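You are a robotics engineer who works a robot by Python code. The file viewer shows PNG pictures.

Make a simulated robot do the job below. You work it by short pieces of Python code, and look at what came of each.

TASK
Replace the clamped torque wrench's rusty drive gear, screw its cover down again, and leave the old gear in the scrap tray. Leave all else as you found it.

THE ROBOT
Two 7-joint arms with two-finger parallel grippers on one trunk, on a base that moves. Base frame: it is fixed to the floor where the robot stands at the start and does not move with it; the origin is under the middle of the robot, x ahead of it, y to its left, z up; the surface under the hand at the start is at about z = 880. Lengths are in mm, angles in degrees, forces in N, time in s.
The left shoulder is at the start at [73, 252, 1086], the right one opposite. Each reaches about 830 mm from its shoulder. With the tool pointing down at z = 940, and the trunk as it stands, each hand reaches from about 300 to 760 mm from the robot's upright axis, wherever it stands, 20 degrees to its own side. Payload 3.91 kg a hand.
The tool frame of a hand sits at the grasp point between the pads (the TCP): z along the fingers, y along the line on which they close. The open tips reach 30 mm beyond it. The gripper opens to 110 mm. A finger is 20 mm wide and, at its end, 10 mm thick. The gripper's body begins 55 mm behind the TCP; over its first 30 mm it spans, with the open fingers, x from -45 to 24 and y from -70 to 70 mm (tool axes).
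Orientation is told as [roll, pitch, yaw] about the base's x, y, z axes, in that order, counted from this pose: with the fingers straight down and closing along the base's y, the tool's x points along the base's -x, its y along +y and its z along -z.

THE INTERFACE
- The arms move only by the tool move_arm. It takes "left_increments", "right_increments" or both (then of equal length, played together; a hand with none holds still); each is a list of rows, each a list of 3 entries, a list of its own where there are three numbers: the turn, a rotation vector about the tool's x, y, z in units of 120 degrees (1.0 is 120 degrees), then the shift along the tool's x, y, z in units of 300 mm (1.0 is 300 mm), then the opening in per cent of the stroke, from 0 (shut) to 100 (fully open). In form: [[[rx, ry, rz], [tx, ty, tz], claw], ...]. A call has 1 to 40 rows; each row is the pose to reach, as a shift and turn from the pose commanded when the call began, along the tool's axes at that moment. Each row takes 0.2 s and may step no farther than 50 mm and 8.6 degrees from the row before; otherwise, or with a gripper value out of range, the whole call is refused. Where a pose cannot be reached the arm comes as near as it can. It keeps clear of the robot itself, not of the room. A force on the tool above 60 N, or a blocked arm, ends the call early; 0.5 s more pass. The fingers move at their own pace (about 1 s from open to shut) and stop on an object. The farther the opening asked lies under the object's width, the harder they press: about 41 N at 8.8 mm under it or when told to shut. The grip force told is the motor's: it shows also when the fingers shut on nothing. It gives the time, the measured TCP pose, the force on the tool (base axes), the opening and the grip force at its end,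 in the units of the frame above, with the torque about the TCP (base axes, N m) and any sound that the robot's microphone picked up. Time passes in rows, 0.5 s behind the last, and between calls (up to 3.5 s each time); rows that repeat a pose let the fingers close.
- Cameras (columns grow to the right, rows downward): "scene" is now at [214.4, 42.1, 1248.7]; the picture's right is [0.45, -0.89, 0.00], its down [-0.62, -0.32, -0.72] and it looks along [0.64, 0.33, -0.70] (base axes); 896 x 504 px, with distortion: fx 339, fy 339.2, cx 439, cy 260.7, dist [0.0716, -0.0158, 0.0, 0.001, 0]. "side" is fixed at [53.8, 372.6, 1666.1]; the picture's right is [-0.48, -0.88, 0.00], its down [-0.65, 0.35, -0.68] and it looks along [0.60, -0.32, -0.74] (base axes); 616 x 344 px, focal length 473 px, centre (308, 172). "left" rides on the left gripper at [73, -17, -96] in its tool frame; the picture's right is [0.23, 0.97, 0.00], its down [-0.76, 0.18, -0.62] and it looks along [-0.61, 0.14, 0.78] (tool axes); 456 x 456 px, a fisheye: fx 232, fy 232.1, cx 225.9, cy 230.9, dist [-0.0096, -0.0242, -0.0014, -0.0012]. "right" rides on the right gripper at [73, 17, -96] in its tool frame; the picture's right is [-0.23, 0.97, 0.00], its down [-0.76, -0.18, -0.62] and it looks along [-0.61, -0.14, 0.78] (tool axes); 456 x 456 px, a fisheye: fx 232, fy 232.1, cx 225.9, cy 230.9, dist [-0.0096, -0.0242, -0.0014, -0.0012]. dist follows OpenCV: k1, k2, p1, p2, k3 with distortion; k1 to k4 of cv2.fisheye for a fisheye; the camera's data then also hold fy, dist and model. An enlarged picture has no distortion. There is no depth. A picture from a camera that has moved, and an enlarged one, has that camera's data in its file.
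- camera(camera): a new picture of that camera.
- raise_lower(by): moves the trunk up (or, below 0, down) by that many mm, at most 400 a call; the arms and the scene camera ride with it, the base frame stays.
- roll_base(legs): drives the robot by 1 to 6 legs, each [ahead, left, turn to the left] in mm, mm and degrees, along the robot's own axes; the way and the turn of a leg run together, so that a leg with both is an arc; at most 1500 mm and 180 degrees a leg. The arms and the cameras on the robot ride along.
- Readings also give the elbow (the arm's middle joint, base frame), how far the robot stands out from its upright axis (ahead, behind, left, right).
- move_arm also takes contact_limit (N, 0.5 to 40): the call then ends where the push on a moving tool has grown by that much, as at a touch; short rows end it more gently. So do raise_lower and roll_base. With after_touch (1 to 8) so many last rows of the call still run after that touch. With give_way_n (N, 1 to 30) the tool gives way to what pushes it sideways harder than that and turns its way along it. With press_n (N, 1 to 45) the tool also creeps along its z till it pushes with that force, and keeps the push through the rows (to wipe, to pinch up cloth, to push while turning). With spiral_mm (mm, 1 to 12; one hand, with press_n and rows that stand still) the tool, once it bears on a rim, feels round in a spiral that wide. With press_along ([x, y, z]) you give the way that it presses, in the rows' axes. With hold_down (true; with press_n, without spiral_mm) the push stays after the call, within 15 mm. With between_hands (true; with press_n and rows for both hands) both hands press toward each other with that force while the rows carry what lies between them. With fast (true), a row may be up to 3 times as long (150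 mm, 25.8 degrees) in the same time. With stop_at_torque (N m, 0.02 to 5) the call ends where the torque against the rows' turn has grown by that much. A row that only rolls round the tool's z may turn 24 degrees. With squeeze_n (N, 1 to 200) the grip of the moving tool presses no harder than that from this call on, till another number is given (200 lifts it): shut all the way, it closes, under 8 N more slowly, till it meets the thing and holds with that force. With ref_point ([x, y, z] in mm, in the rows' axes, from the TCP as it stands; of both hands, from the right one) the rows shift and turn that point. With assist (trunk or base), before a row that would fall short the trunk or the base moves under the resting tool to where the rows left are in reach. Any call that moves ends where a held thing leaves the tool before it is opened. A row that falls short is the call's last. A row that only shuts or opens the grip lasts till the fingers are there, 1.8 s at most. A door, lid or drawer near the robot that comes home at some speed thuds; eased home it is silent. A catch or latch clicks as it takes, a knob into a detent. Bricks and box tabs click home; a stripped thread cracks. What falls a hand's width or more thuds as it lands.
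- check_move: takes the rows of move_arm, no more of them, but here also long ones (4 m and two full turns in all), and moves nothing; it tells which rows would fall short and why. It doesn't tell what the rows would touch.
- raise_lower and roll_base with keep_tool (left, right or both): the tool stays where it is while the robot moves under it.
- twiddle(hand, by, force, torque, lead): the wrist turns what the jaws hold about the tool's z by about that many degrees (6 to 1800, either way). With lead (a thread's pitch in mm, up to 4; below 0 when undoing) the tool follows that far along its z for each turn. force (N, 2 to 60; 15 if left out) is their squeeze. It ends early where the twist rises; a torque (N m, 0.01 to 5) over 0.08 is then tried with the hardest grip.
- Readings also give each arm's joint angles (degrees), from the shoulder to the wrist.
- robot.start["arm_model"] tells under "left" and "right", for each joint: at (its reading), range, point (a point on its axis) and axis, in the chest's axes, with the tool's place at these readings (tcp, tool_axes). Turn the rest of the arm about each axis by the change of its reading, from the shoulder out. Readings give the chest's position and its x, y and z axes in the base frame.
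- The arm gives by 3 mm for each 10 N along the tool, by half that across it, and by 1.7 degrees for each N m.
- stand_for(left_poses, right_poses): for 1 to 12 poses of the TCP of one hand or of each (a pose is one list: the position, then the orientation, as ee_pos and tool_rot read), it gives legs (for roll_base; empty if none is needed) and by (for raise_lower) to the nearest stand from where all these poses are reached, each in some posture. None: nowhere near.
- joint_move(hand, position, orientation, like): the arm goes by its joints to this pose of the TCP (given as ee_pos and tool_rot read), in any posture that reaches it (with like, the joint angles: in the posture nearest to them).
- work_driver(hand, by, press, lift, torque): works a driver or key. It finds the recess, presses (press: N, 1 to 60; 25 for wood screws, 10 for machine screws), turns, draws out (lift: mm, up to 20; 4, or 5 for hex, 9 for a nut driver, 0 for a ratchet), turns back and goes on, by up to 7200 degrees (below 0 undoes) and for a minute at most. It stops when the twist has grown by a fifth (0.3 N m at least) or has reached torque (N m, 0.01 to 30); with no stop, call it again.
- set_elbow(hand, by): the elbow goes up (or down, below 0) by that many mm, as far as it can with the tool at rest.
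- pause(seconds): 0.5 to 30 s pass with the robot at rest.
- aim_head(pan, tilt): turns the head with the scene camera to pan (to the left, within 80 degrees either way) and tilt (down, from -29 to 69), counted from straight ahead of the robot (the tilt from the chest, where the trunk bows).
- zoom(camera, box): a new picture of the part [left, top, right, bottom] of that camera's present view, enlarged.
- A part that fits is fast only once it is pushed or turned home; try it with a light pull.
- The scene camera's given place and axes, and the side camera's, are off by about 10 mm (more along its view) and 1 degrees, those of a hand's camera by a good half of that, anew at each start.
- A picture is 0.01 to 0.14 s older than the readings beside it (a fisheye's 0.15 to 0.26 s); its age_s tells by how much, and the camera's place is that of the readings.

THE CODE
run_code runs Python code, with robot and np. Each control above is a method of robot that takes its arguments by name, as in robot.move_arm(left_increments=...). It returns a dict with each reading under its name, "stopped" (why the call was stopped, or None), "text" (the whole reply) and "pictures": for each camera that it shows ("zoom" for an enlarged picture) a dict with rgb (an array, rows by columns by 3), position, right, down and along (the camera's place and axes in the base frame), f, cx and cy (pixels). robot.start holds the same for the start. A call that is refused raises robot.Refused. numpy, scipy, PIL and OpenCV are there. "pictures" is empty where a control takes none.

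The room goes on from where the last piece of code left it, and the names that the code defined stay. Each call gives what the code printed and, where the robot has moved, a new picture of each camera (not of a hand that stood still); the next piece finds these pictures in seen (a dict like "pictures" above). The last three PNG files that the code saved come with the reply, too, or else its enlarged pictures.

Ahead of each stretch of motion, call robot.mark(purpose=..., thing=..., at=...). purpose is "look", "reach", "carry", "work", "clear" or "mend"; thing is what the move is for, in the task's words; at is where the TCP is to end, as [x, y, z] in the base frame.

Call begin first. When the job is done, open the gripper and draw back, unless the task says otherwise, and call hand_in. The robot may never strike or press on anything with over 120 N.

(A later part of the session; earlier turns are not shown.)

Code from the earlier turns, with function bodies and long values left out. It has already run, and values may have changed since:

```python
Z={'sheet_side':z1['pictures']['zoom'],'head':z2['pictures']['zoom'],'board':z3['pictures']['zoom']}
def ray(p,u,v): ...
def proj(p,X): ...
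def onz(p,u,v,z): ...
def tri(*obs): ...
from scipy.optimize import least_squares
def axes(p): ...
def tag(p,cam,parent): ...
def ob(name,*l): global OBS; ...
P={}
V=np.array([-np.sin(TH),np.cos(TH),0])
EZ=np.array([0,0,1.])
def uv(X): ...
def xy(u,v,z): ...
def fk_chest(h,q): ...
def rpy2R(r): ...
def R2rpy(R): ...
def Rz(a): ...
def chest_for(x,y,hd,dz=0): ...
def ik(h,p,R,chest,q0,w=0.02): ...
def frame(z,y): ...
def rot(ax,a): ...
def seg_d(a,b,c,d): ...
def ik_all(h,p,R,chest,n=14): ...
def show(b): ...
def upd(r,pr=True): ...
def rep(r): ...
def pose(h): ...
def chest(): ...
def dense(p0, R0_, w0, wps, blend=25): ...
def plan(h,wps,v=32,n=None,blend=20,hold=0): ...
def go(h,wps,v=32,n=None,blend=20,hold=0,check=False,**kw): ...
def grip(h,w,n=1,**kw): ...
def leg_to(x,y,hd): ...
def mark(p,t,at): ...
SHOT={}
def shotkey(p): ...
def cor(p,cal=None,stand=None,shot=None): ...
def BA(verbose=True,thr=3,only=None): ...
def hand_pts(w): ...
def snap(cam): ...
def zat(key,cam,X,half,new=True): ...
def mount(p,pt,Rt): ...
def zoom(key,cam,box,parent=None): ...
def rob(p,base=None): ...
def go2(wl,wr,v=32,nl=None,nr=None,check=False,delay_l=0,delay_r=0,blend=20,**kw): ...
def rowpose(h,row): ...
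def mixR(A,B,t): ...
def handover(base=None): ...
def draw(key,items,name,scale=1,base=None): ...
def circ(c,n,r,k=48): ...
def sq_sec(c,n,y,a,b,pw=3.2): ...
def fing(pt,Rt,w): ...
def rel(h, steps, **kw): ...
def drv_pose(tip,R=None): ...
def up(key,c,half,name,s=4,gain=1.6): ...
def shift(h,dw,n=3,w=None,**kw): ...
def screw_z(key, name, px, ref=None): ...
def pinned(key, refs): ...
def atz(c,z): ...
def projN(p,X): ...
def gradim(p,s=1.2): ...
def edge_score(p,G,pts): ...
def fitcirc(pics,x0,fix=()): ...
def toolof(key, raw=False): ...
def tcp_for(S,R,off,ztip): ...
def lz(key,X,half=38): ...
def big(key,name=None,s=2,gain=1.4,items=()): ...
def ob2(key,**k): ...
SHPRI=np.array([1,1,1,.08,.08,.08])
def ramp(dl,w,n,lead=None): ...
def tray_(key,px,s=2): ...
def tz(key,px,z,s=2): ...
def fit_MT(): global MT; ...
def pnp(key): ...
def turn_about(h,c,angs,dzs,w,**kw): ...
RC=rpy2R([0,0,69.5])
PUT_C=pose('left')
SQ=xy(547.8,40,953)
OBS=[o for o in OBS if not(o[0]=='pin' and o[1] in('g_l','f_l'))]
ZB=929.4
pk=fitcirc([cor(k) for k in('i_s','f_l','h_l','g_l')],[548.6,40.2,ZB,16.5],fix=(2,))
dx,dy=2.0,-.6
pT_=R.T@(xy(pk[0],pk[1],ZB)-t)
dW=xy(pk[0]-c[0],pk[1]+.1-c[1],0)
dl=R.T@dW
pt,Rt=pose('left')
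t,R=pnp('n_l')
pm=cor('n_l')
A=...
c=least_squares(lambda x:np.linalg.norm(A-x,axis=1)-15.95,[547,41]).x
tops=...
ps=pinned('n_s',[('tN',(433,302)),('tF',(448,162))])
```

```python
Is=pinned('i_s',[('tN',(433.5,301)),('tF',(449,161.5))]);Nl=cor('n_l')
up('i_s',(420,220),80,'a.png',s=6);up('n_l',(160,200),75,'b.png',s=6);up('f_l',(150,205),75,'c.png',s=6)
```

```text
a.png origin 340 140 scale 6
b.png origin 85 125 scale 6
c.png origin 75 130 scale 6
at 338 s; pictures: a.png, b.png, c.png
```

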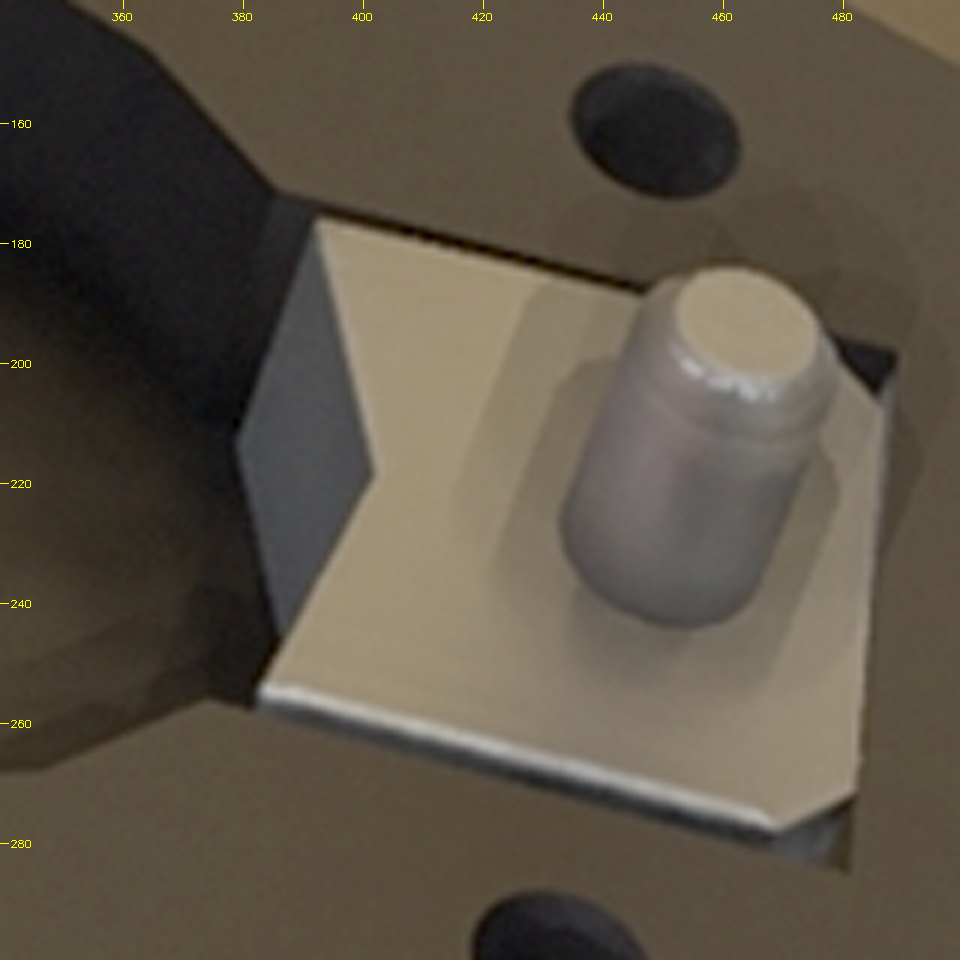

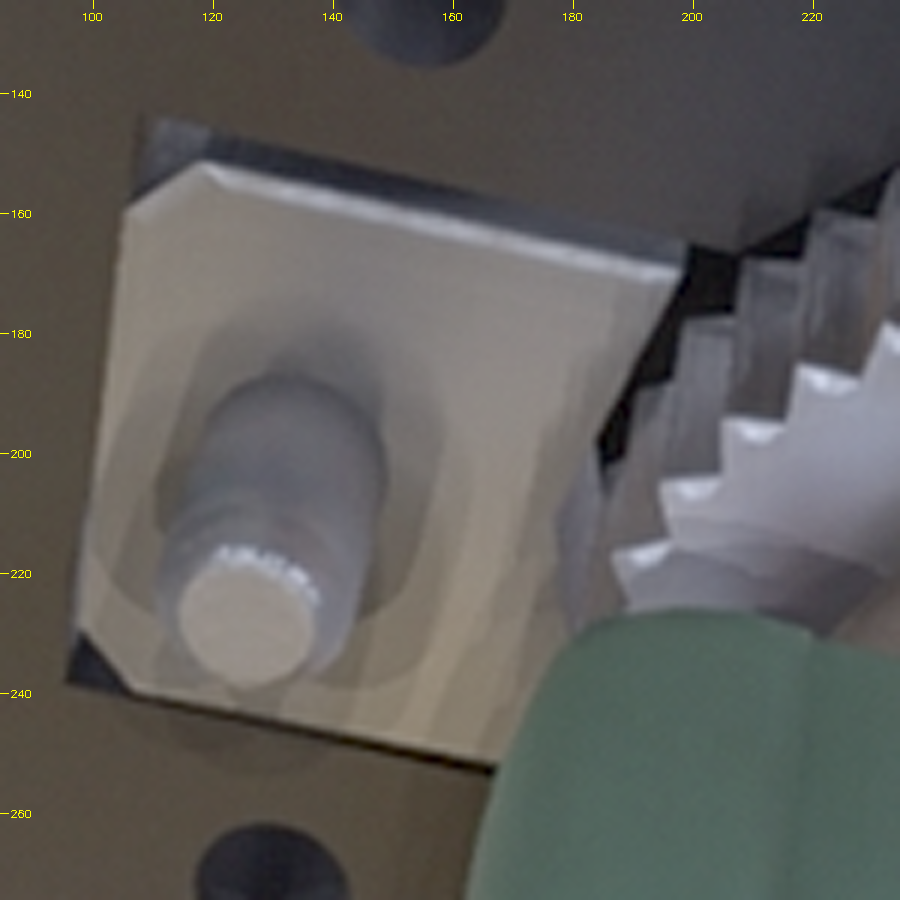

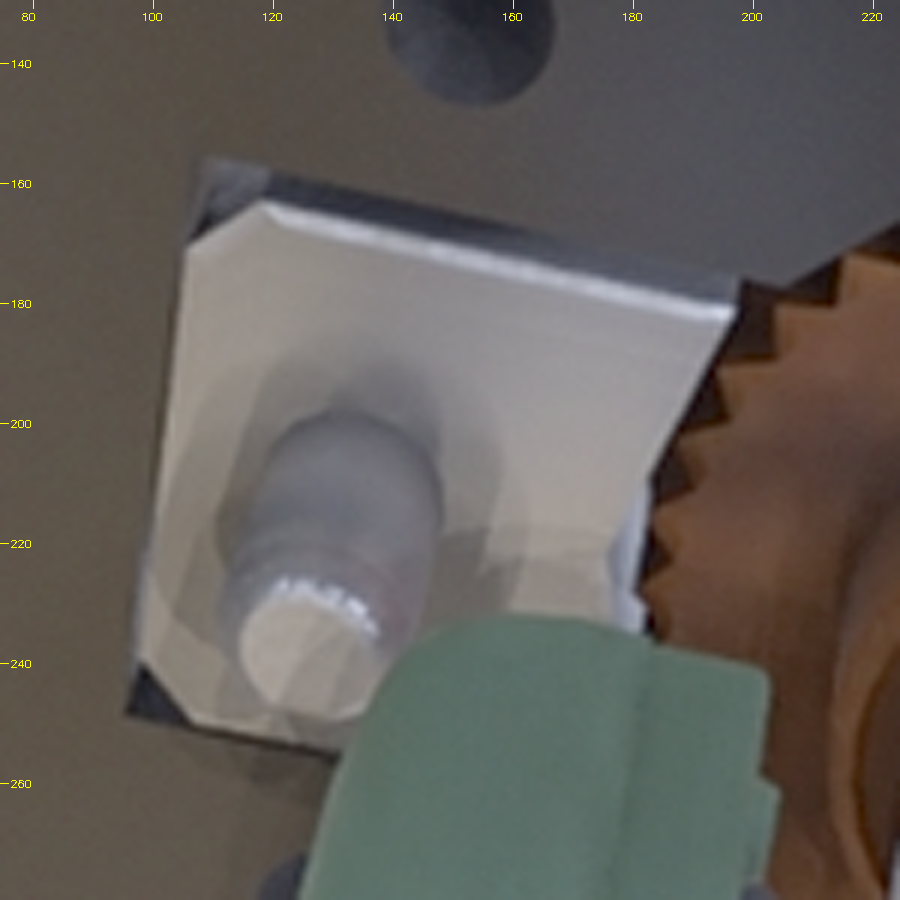

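```python
pt,Rt=pose('left');mark('work','new drive gear',pt-[0,0,11])
r=rel('left',[([0,0,0],0)]*4,press_n=8,spiral_mm=1.5)
lz('o_l',SQ-[0,0,14]-V*6,55);big('o_l',items=[P['tN'],P['tF']])
zat('o_s','scene',P['sN']+[0,0,8],42);big('o_s',s=1)
```

```text
t 355.5 stopped: None
  left [521.3, 173.8, 971.9] uv [548.08  39.65 971.9 ] [0.0, -0.2, 14.7] F [1.0, 0.7, 6.1] T [0.06, 0.03, -0.03] w 11.8 41.1 q [129.5, 22.0, -86.1, 101.6, 98.9, -95.3, 88.2]
  right [562.1, -94.3, 1163.3] uv [ 521.39 -230.22 1163.3 ] [-0.1, -0.2, 14.4] F [-0.2, 0.1, -1.4] T [-0.01, -0.01, -0.01] w 30.1 41.4 q [150.7, 39.3, -83.7, 91.5, -64.9, 113.4, -128.8]
  > left joints allow a turn about the tool's z of: [260.0, -80.0]
  > the left tool went since the first touch: [-0.2, -0.2, -0.1]
cam TCP [548.74  40.4  971.86] minus reading [ 0.66  0.75 -0.04]
at 356 s; pictures: scene, left, side, o_l.png, o_s.png
```

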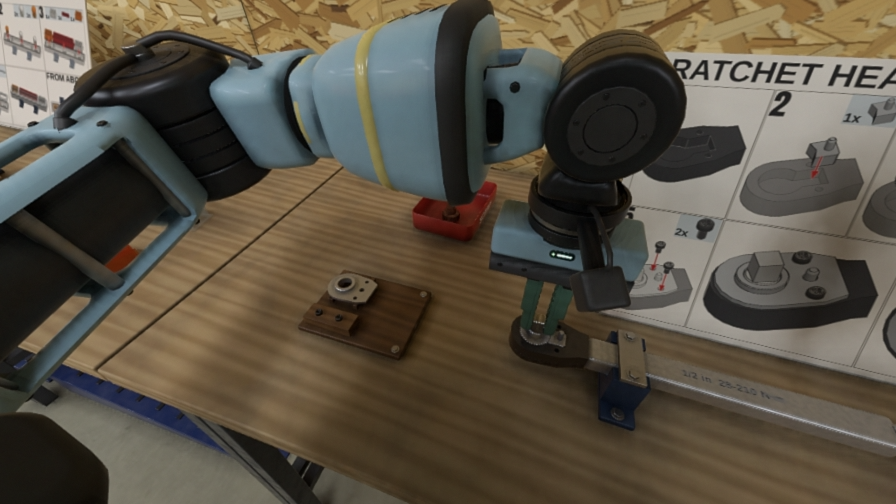

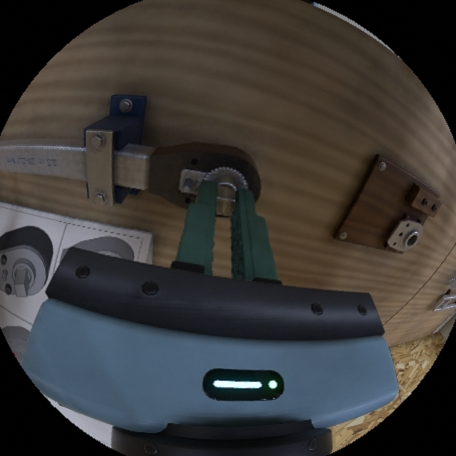

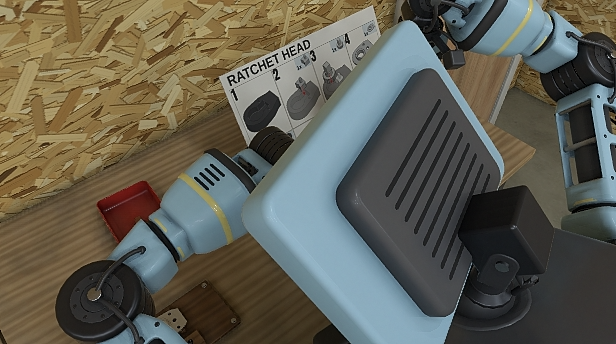

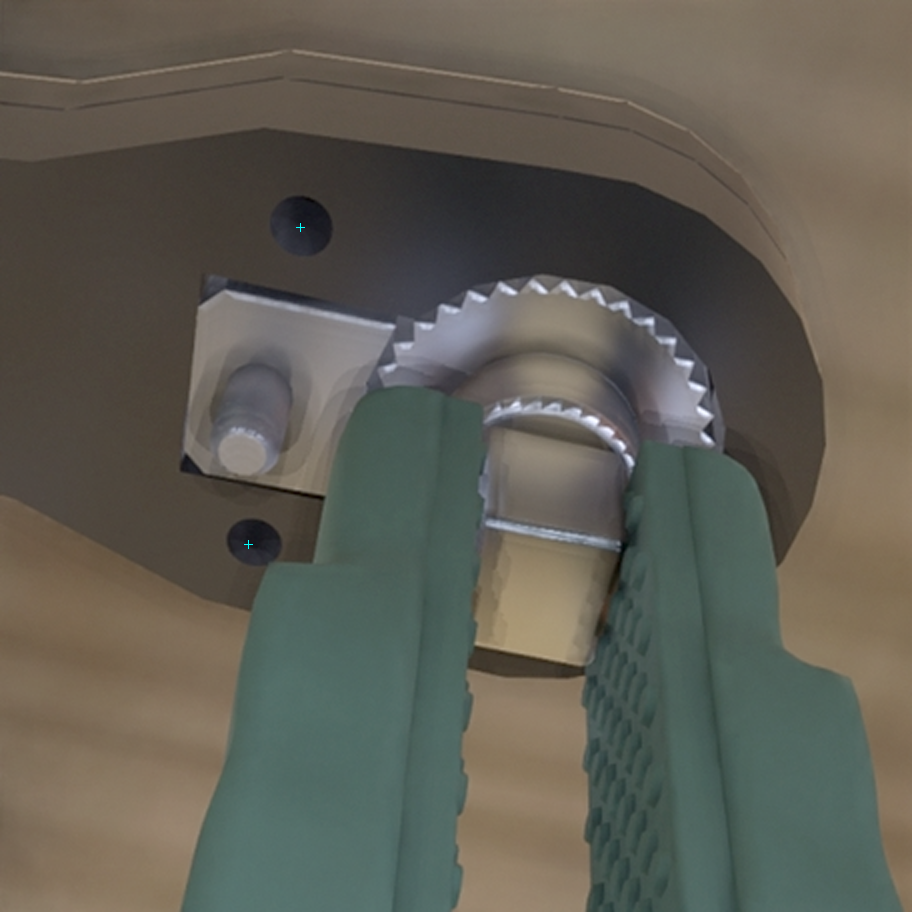

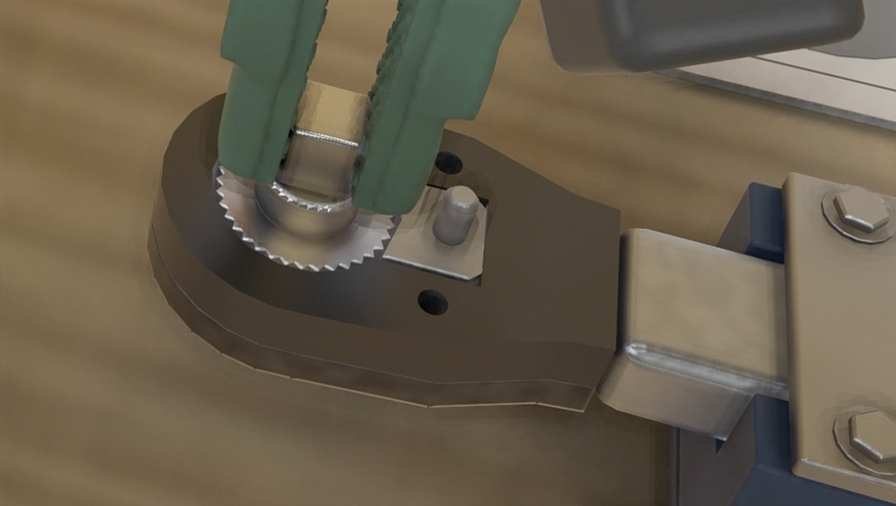

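```python
pt,Rt=pose('left');mark('clear','new drive gear',pt+[0,0,40])
rel('left',[([0,0,-1.5],0),([0,0,-1.5],20)])
pt,Rt=pose('left');pC2=PUT_C[0].copy()
mark('reach','cover',pC2)
go('left',[(pt+[0,0,36],Rt,20),(xy(558,170,1003),mixR(Rt,RC,.55),30),(pC2+[0,0,40],RC,37),(pC2+[0,0,11],RC,37)],v=34,blend=16)
pt,Rt=pose('left');lz('p_l',pt+Rt@[8,-3,42],60);big('p_l')
zat('p_w','left',P['gtop']+xy(-15,10,-25),100,False);big('p_w',items=[P[n] for n in('b1','b2','kNR','kFR','kFL')])
zat('p_s','scene',P['sN']+[0,0,8],42);big('p_s',s=1)
```

```text
t 356.2 stopped: None
  left [521.9, 173.4, 969.6] uv [548.56  39.12 969.6 ] [0.0, -0.2, 14.7] F [0.3, 0.1, 0.2] T [0.0, 0.0, 0.01] w 19.6 0.1 q [129.3, 22.1, -86.3, 101.8, 98.7, -95.1, 88.3]
  right [562.4, -94.4, 1163.2] uv [ 521.66 -230.39 1163.2 ] [-0.1, -0.2, 14.4] F [0.3, 0.1, -0.3] T [-0.03, -0.03, -0.02] w 30.1 40.8 q [150.7, 39.3, -83.7, 91.5, -64.9, 113.4, -128.8]
  > left joints allow a turn about the tool's z of: [260.0, -80.0]
t 359.3 stopped: None
  left [478.3, 420.1, 938.1] uv [567.24 288.94 938.1 ] [-0.1, 0.3, 69.4] F [1.4, 0.4, 0.1] T [-0.02, 0.04, -0.01] w 36.7 0.0 q [127.2, 62.6, -89.2, 116.4, 95.6, -94.2, 116.6]
  right [562.4, -94.3, 1163.2] uv [ 521.68 -230.29 1163.2 ] [-0.1, -0.2, 14.4] F [0.6, -0.3, 0.2] T [0.04, 0.02, 0.01] w 30.1 41.5 q [150.5, 39.4, -83.8, 91.7, -65.0, 113.2, -128.8]
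  > left joints allow a turn about the tool's z of: [290.0, -50.0]
cam TCP [568.75 289.25 938.5 ] minus reading [1.51 0.31 0.4 ]
at 359 s; pictures: scene, left, side, p_l.png, p_w.png, p_s.png
```

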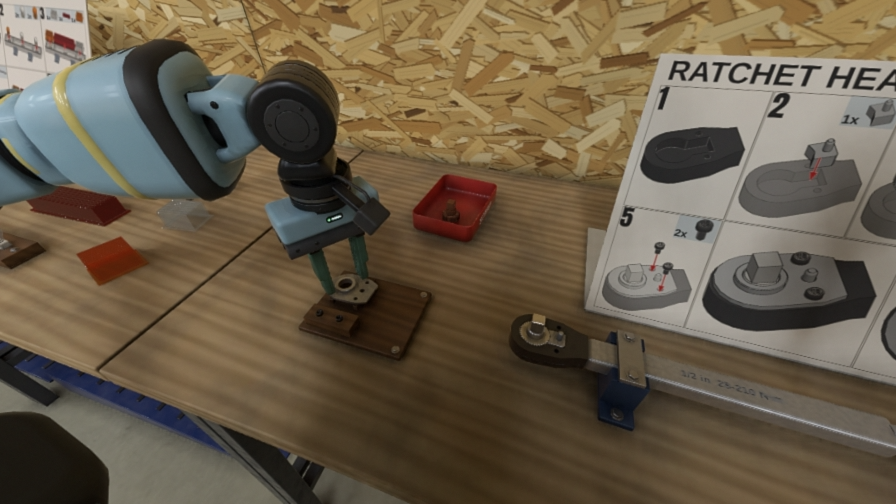

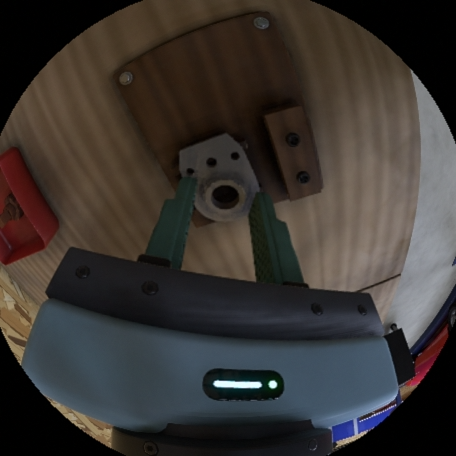

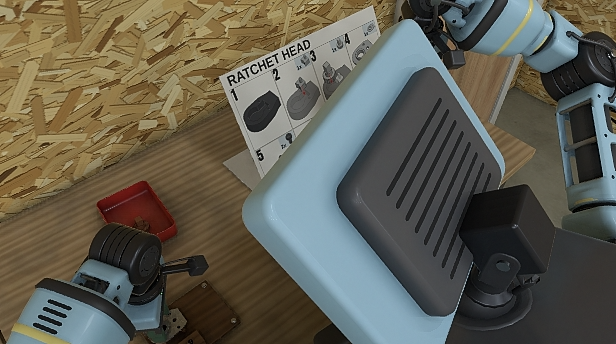

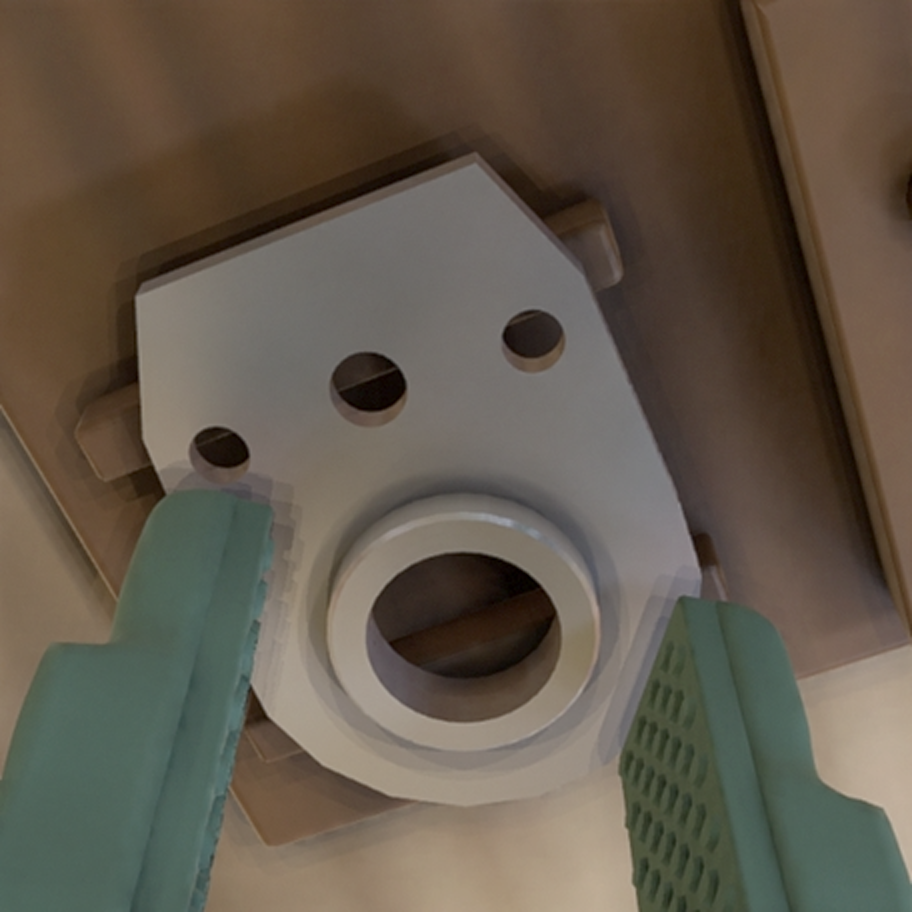

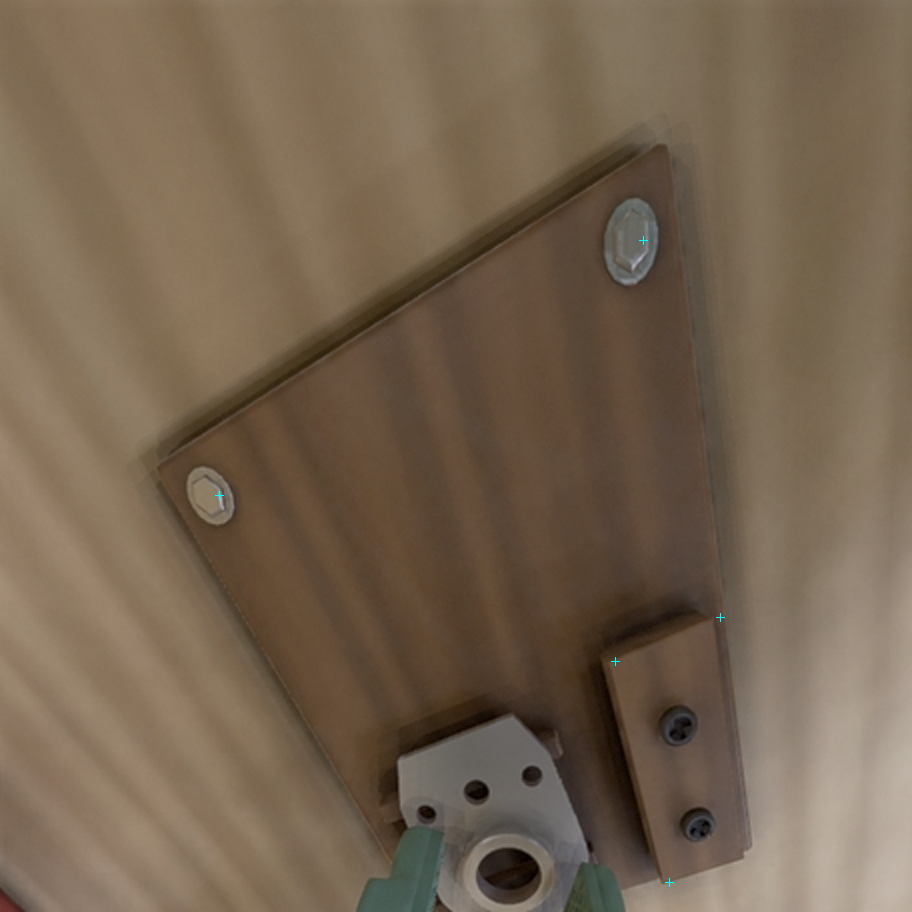

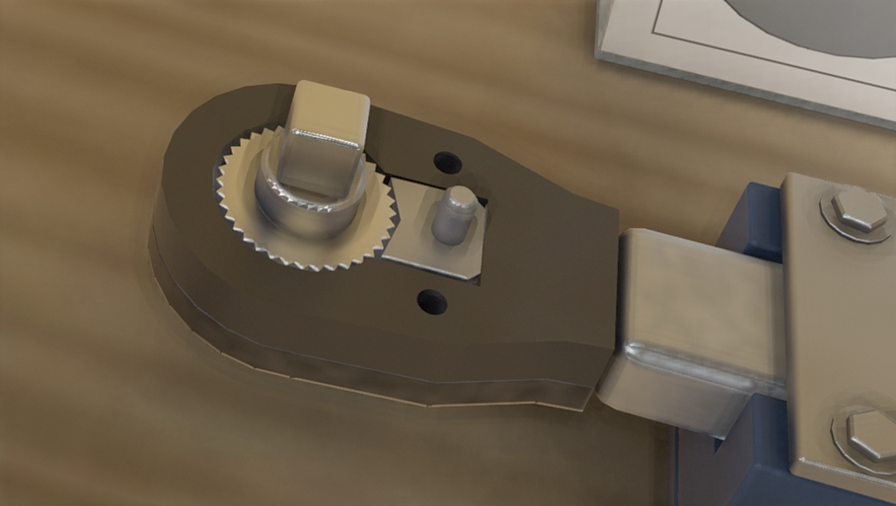

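```python
ob2('p_w',b1=(632,242,1.5),b2=(208,495,1),kFR=(607,662,1.5),kNR=(714,619,1.5),kFL=(661,884,2))
t,R=pnp('p_l')
def cover_feat(key,pxs,z): return np.array([tz(key,p,z) for p in pxs])
# cover face height from the 31.3 mm between its screw holes
for z in(39,40,41,42):
    F=cover_feat('p_l',[(533,341),(219,455),(369,389)],z);print(z,np.linalg.norm(F[0]-F[1]),F[2],tz('p_l',(463.5,636),z-5.5))
print((R.T@(xy(567,290,897.6)-t))[2])
```

```text
pnp [ 1.84 -0.35  0.26  0.    0.04  0.01] res [ 0.4 -0.5  0.7  0.4  0.1  0.2 -0.7 -0.2  0.5 -0.1]
camTCP [566.93 289.87 938.07] reading [567.24 288.94 938.1 ] [ 0.02  0.32 69.29]
39 31.21279649677212 [ 19.17 -12.74  39.  ] [-0.93  0.93 33.5 ]
40 31.43706284140517 [ 18.76 -12.71  40.  ] [-1.5   1.07 34.5 ]
41 31.661329186038227 [ 18.35 -12.68  41.  ] [-2.08  1.2  35.5 ]
42 31.88559553067127 [ 17.95 -12.65  42.  ] [-2.65  1.34 36.5 ]
40.4668600258258
at 359 s; pictures: none, as the robot has not moved
```

```python
dl=np.array([-1.5,.8,9.8]);pt,Rt=pose('left');mark('reach','cover',pt+Rt@dl)
r=rel('left',ramp(dl,34,4,.5),contact_limit=2.5)
zb=-.4 if r['stopped'] else 0
rel('left',[([0,0,zb],30),([0,0,zb],0),([0,0,zb],0)],squeeze_n=40)
PICK_C2=pose('left')
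pt,Rt=pose('left');lz('q_l',pt+Rt@[8,-3,32],62);big('q_l')
zat('q_w','left',P['gtop']+xy(-15,10,-25),100,False);big('q_w',items=[P[n] for n in('b1','b2','kNR','kFR','kFL')])
```

```text
t 360.5 stopped: None
  left [476.5, 422.5, 930.6] uv [566.09 291.71 930.6 ] [-0.1, 0.3, 69.4] F [0.5, -0.1, -0.6] T [-0.01, 0.0, -0.03] w 33.9 0.0 q [126.2, 63.0, -89.5, 116.6, 94.6, -93.4, 116.2]
  right [562.3, -94.3, 1163.2] uv [ 521.59 -230.27 1163.2 ] [-0.1, -0.2, 14.4] F [-0.7, 0.5, -0.8] T [0.01, 0.0, 0.0] w 30.1 41.3 q [150.5, 39.4, -83.8, 91.7, -65.0, 113.2, -128.8]
  > left joints allow a turn about the tool's z of: [280.0, -50.0]
t 361.7 stopped: None
  left [476.6, 422.4, 930.4] uv [566.17 291.59 930.4 ] [-0.1, 0.3, 69.4] F [0.1, 0.5, -0.3] T [0.02, -0.04, 0.0] w 25.5 40.7 q [126.2, 63.0, -89.5, 116.6, 94.6, -93.4, 116.3]
  right [562.3, -94.3, 1163.2] uv [ 521.59 -230.27 1163.2 ] [-0.1, -0.2, 14.4] F [0.0, 0.1, -0.4] T [-0.01, 0.01, -0.01] w 30.1 41.1 q [150.5, 39.4, -83.8, 91.7, -65.0, 113.2, -128.8]
  > left joints allow a turn about the tool's z of: [280.0, -50.0]
cam TCP [567.43 291.43 929.26] minus reading [ 1.26 -0.16 -1.14]
at 362 s; pictures: scene, left, side, q_l.png, q_w.png
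```

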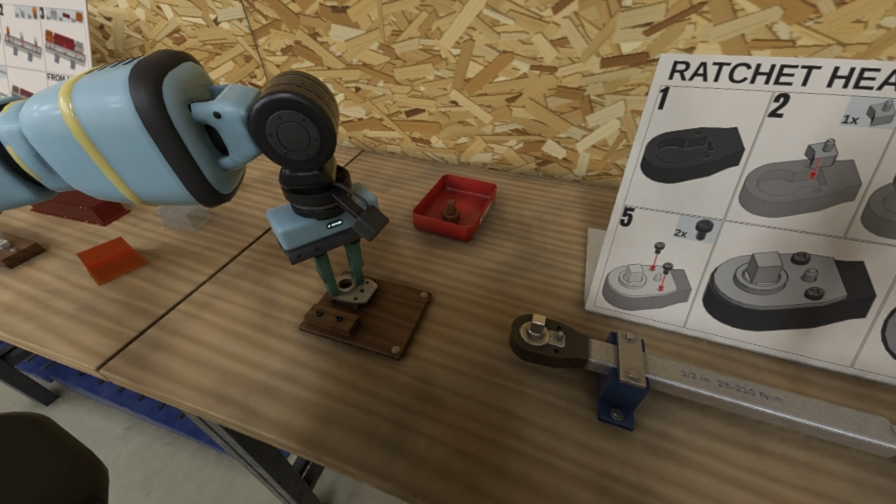

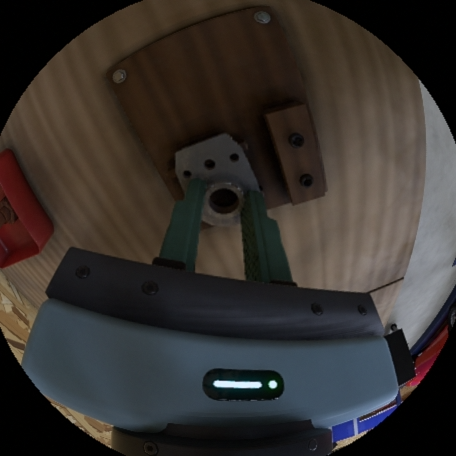

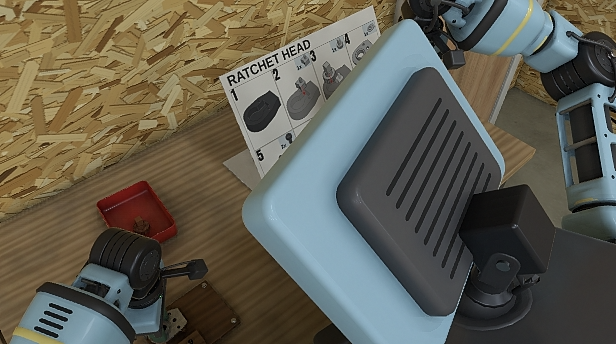

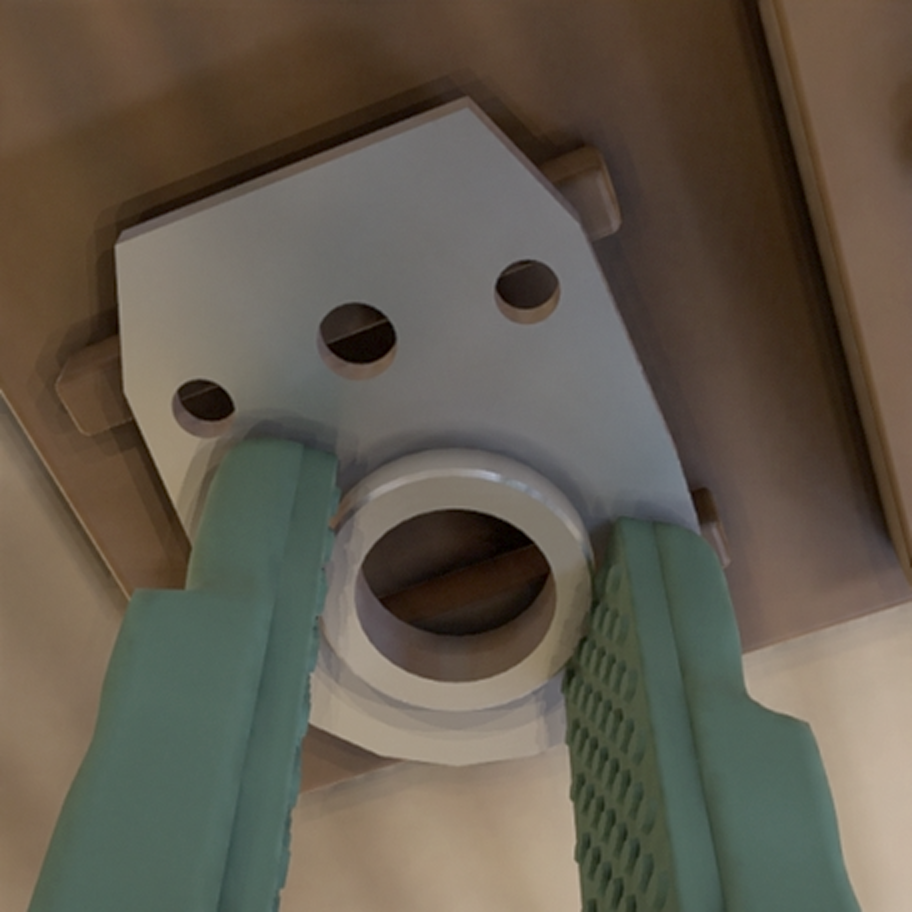

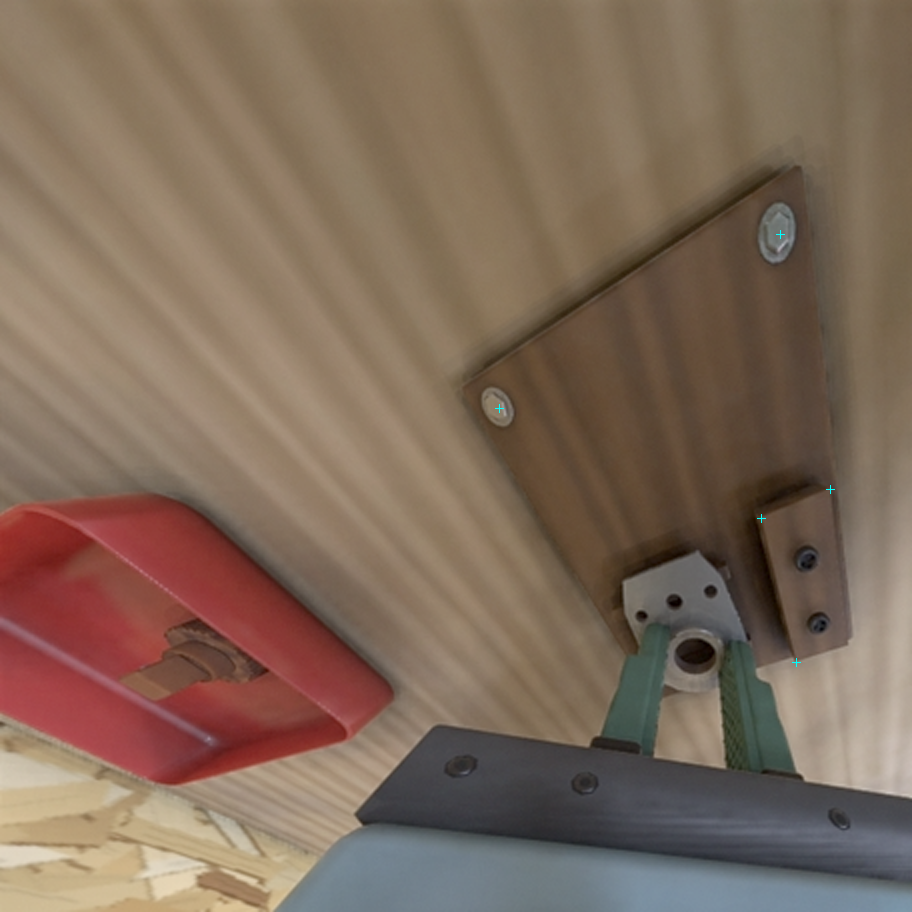

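```python
ob2('q_w',b1=(777,232,1),b2=(495,407,1),kFR=(759,517,1.5),kNR=(828,488,1.5),kFL=(793,662,1.5))
t,R=pnp('q_l');zq=(R.T@(xy(567,290,897.6)-t))[2];print('face z by board',zq)
FD=dict(hN=(523,277),hF=(199,395),pin=(351,326),cN=(462,94),cF=(110,233),bore=(451.5,581))
FQ=dict(hN=(527.5,291.5),hF=(203.5,408),pin=(358,341),cN=(469,109),cF=(115,246),bore=(456,595))
def cov(key,F,z): return {n:tz(key,p,z-(5.5 if n=='bore' else 0)) for n,p in F.items()}
for key,F,z in(('d_l',FD,31.4),('q_l',FQ,31.4),('q_l',FQ,32.4)):
    C=cov(key,F,z);ex=C['hF']-C['hN'];L=np.linalg.norm(ex);ex/=L;ey=np.cross(ex,[0,0,1.]);m=(C['hF']+C['hN'])/2
    print(key,z,'span',L,np.linalg.norm(C['cF']-C['cN']),'ang',np.degrees(np.arctan2(ex[1],ex[0])),'mid',m,{n:np.array([(C[n]-m)@ex,(C[n]-m)@ey]) for n in('pin','cN','cF','bore')})
Ps=pinned('p_s',[('tN',(431.5,302)),('tF',(447.5,162.5))]);print('pin',uv(onz(Ps,460.5,196.5,939.5)),'sq',uv(onz(Ps,330.5,112.5,953.3)))
```

```text
pnp [ 0.98  0.24  0.25 -0.01  0.01  0.01] res [ 0.1  0.1  0.2 -0.1 -0.   0.3  0.1  0.2  0.5 -0.2]
camTCP [566.62 292.14 929.21] reading [566.17 291.59 930.4 ] [-0.02  0.25 69.34]
face z by board 31.6206049082865
d_l 31.4 span 31.436223796306756 32.18551667403226 ang -123.97788363001277 mid [ 19.3  -13.48  31.4 ] {'pin': array([ 0.07, -1.17]), 'cN': array([-16.06, -16.  ]), 'cF': array([ 16.13, -16.02]), 'bore': array([-0.12, 23.53])}
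q_l 31.4 span 31.40658270795686 32.29405124054839 ang -123.70504696052303 mid [ 19.88 -13.44  31.4 ] {'pin': array([-0.08, -0.98]), 'cN': array([-16.12, -15.89]), 'cF': array([ 16.17, -15.98]), 'bore': array([-0.24, 23.56])}
q_l 32.4 span 31.645259349349626 32.53947226450166 ang -123.70504696052303 mid [ 19.46 -13.42  32.4 ] {'pin': array([-0.08, -0.99]), 'cN': array([-16.25, -16.01]), 'cF': array([ 16.29, -16.1 ]), 'bore': array([-0.24, 23.76])}
pin [549.03  15.15 939.5 ] sq [548.59  40.01 953.3 ]
at 362 s; pictures: none, as the robot has not moved
```

```python
ZF=31.7;CQ=cov('q_l',FQ,ZF);midT=(CQ['hN']+CQ['hF'])/2
RC=rpy2R([0,0,70.45]);midW=(P['tN']+P['tF'])/2+[0,0,3]
pSeat=midW-RC@midT;print(uv(pSeat))
pPre=pSeat+[0,0,28.5]-xy(1.2,.5,0)
pt,Rt=pose('left');mark('carry','cover',pSeat)
go('left',[(pt+[0,0,70],Rt),(xy(552,120,1018),RC),(pPre+[0,0,22],RC),(pPre,RC)],v=32,blend=15,hold=2)
print('target',uv(pPre))
pt,Rt=pose('left');lz('r_l',pt+Rt@[14,-6,40],62);big('r_l',items=[P['tN'],P['tF'],P['pin']])
zat('r_c','left',(P['c1N']+P['c1F']+P['c1foot'])/3,45,False);big('r_c',items=[P['c1N'],P['c1F'],P['c1foot']])
zat('r_s','scene',P['sN']+[0,0,8],42);big('r_s',s=1)
```

```text
[548.47  40.32 964.1 ]
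t 364.8 stopped: None
  left [520.4, 173.3, 992.2] uv [547.08  39.39 992.2 ] [0.3, -0.2, 70.4] F [0.3, 0.0, -0.8] T [-0.02, 0.0, -0.02] w 25.5 41.1 q [133.1, 21.7, -87.7, 100.6, 102.6, -94.8, 143.3]
  right [562.4, -94.4, 1163.2] uv [ 521.66 -230.39 1163.2 ] [-0.1, -0.2, 14.4] F [0.8, 0.1, -1.1] T [0.02, 0.0, 0.03] w 30.1 40.8 q [150.4, 39.4, -83.8, 91.7, -65.0, 113.2, -128.8]
  > left joints allow a turn about the tool's z of: [310.0, -30.0]
target [547.27  39.82 992.6 ]
cam TCP [547.18  41.21 992.27] minus reading [0.1  1.81 0.07]
at 365 s; pictures: scene, left, side, r_l.png, r_c.png, r_s.png
```

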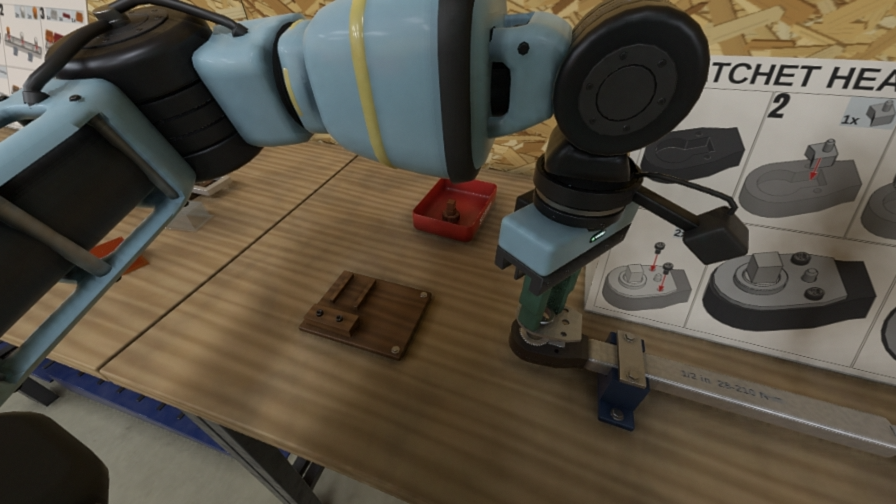

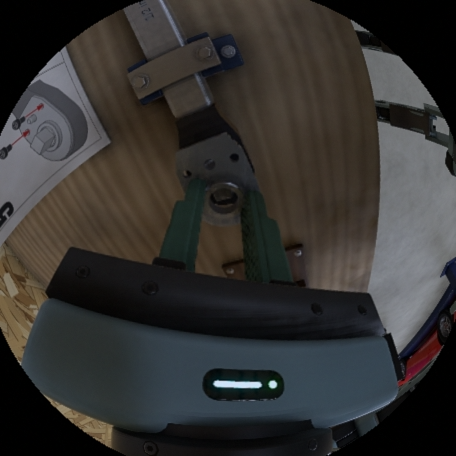

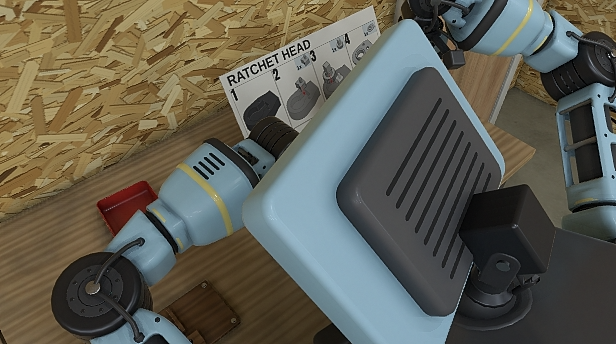

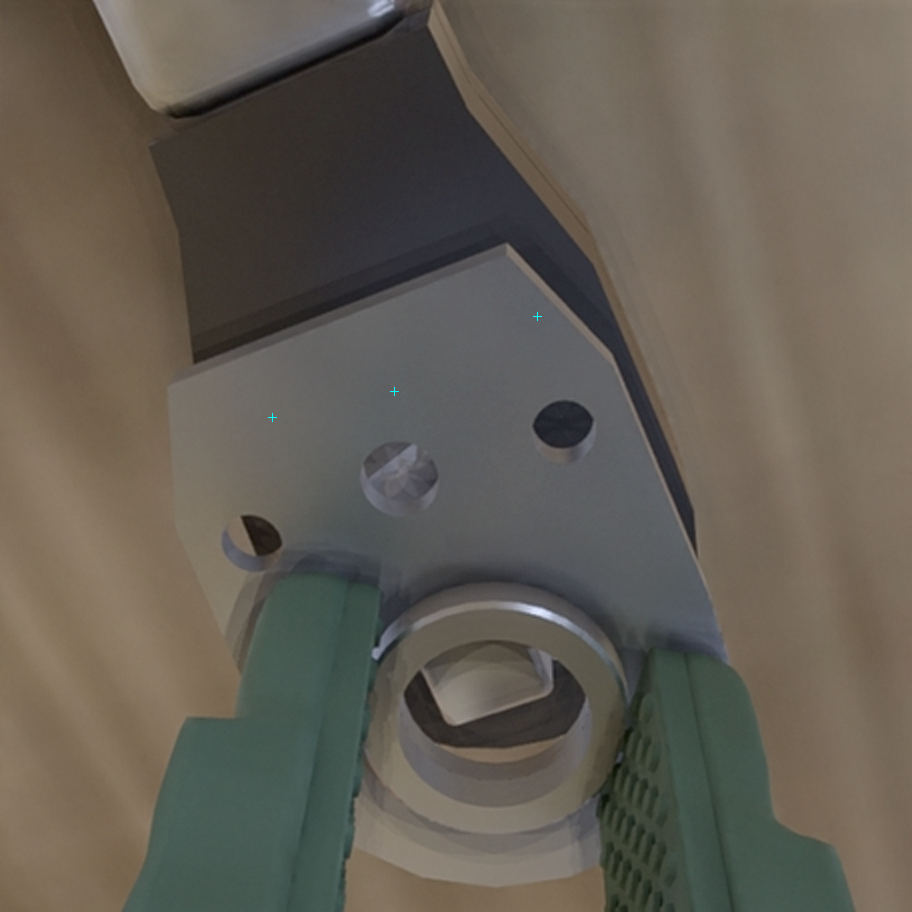

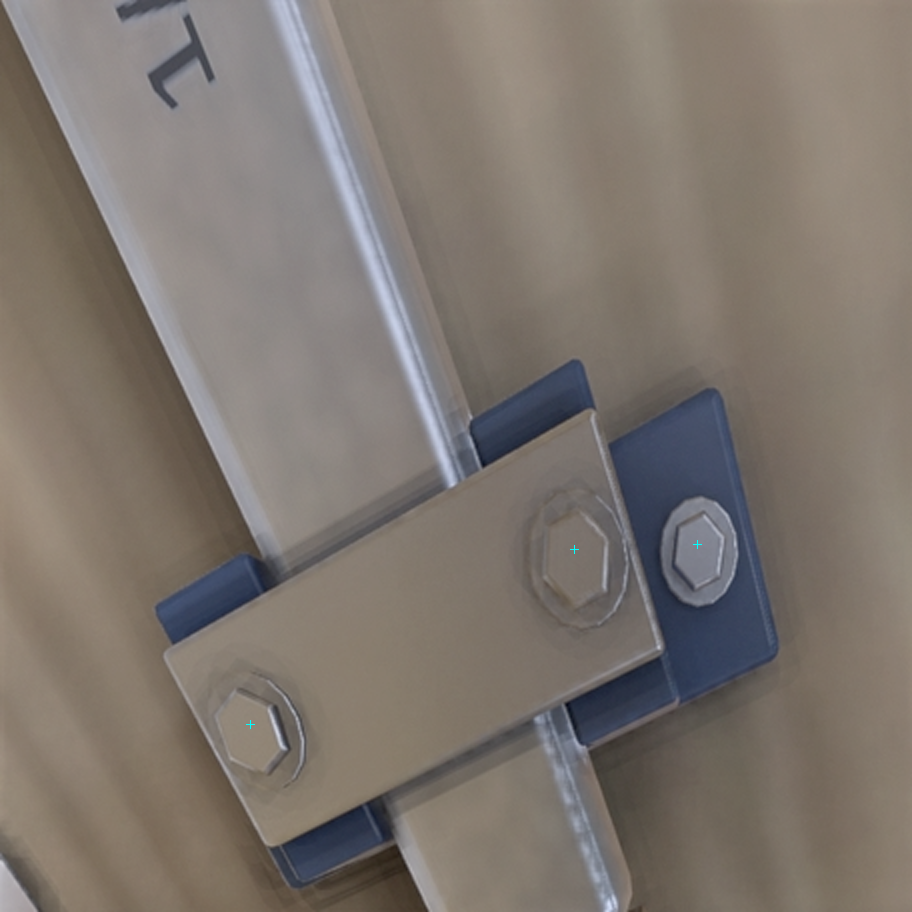

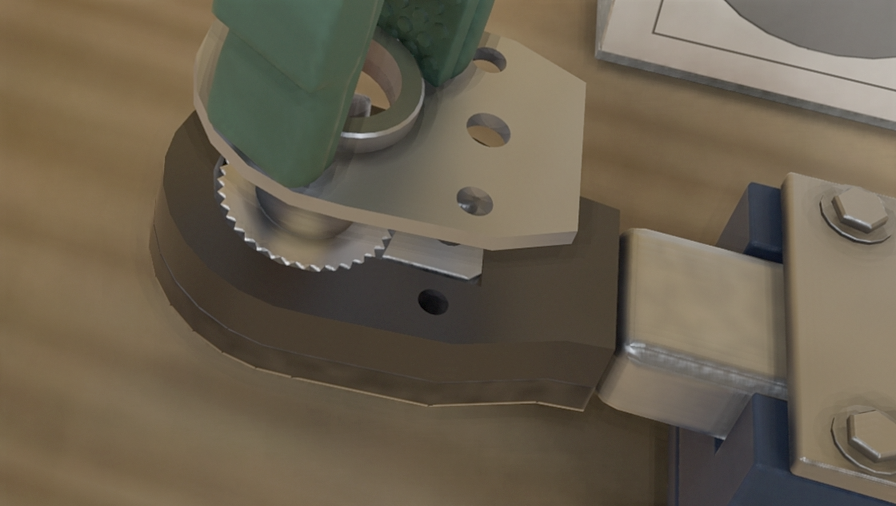

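```python
ob2('r_c',c1N=(574,558),c1F=(247,731),c1foot=(698,551));t,R=pnp('r_l')
ob('tN',('r_s',433,302,1));ob('c1F',('r_s',859.5,206,2));ob('c1N',('r_s',875,433,2))
def pnps(key):
    sk=shotkey(Z[key]);O=[o for o in OBS if o[1]==key]
    def res(x):
        C=cor(key,None,None,{sk:x});return np.concatenate([(proj(C,P[n])-[u,v])/s for n,k,u,v,s in O]+[x/SHPRI])
    s=least_squares(res,np.zeros(6));SHOT[sk]=s.x;print('pnp scene',s.x,np.round(s.fun[:-6],1))
pnps('r_s')
Rl=cor('r_l');Rs=cor('r_s')
for n,a,b in[('hN',(564,431),(475,201)),('pin',(399.5,479),(489,130)),('cN',(508,256),(579,231)),('cF',(168,386),(586,82))]:
    X,e=tri((Rl,a[0]/2-.25,a[1]/2-.25),(Rs,*b));print(n,uv(X),e,'by tool',uv(t+R@tz('r_l',a,ZF)))
print('hF',uv(t+R@tz('r_l',(252,542),ZF)),'bore',uv(t+R@tz('r_l',(496,721),ZF-5.5)))
print('sq corners',uv(onz(Rl,452/2,725/2,953.3)),uv(onz(Rl,553/2,693/2,953.3)))
print('want',uv(P['tN']),uv(P['tF']),'seat',uv(pSeat))
```

```text
pnp [ 0.15 -0.93  0.12  0.01  0.01 -0.01] res [-0.3 -0.3  0.8  0.2 -0.6 -0.1]
camTCP [546.78  40.63 991.58] reading [547.08  39.39 992.2 ] [ 0.34 -0.15 70.45]
pnp scene [-0.25 -0.04 -0.42  0.    0.01  0.02] [-0.4 -0.4  0.3  0.4  0.5  0.5]
hN [530.95  16.45 961.3 ] [0.03 0.03] by tool [531.07  16.98 959.8 ]
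pin [546.51  15.34 961.28] [0.04 0.04] by tool [546.86  15.94 959.74]
cN [530.35   0.5  961.47] [0.18 0.18] by tool [530.61   1.11 959.71]
cF [562.28   0.39 961.29] [0. 0.] by tool [562.85   0.81 959.6 ]
hF [562.51  16.79 959.69] bore [546.48  40.34 965.38]
sq corners [553.78  46.18 953.3 ] [542.11  46.27 953.3 ]
want [532.95  16.47 929.4 ] [564.29  16.39 929.4 ] seat [548.47  40.32 964.1 ]
at 365 s; pictures: none, as the robot has not moved
```

```python
pt,Rt=pose('left');dv=Rt.T@xy(1.75,-.1,0);dn=Rt.T@np.array([0,0,-1.])
mark('carry','cover',pSeat)
r=rel('left',[(dv*f+dn*z,0) for f,z in((.6,.3),(1,1),(1,2.5),(1,5),(1,9),(1,13),(1,15.5),(1,15.5))],contact_limit=3)
pt,Rt=pose('left');lz('s_l',pt+Rt@[14,-6,40],62);big('s_l')
zat('s_c','left',(P['c1N']+P['c1F']+P['c1foot'])/3,45,False);big('s_c',items=[P['c1N'],P['c1F'],P['c1foot']])
zat('s_s','scene',P['sN']+[0,0,8],42);big('s_s',s=1)
```

```text
t 366.8 stopped: None
  left [519.8, 172.5, 975.3] uv [546.3   38.77 975.3 ] [0.4, -0.2, 70.4] F [-0.6, 0.8, -0.8] T [0.0, -0.01, 0.01] w 25.5 41.2 q [131.7, 21.9, -88.5, 101.3, 101.1, -93.8, 143.6]
  right [562.3, -94.3, 1163.2] uv [ 521.59 -230.27 1163.2 ] [-0.1, -0.2, 14.4] F [0.3, -0.3, -1.3] T [0.03, 0.0, 0.01] w 30.0 41.1 q [150.4, 39.4, -83.8, 91.7, -65.0, 113.2, -128.8]
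  > left joints allow a turn about the tool's z of: [310.0, -30.0]
cam TCP [549.53  41.11 976.27] minus reading [3.23 2.35 0.97]
at 367 s; pictures: scene, left, side, s_l.png, s_c.png, s_s.png
```

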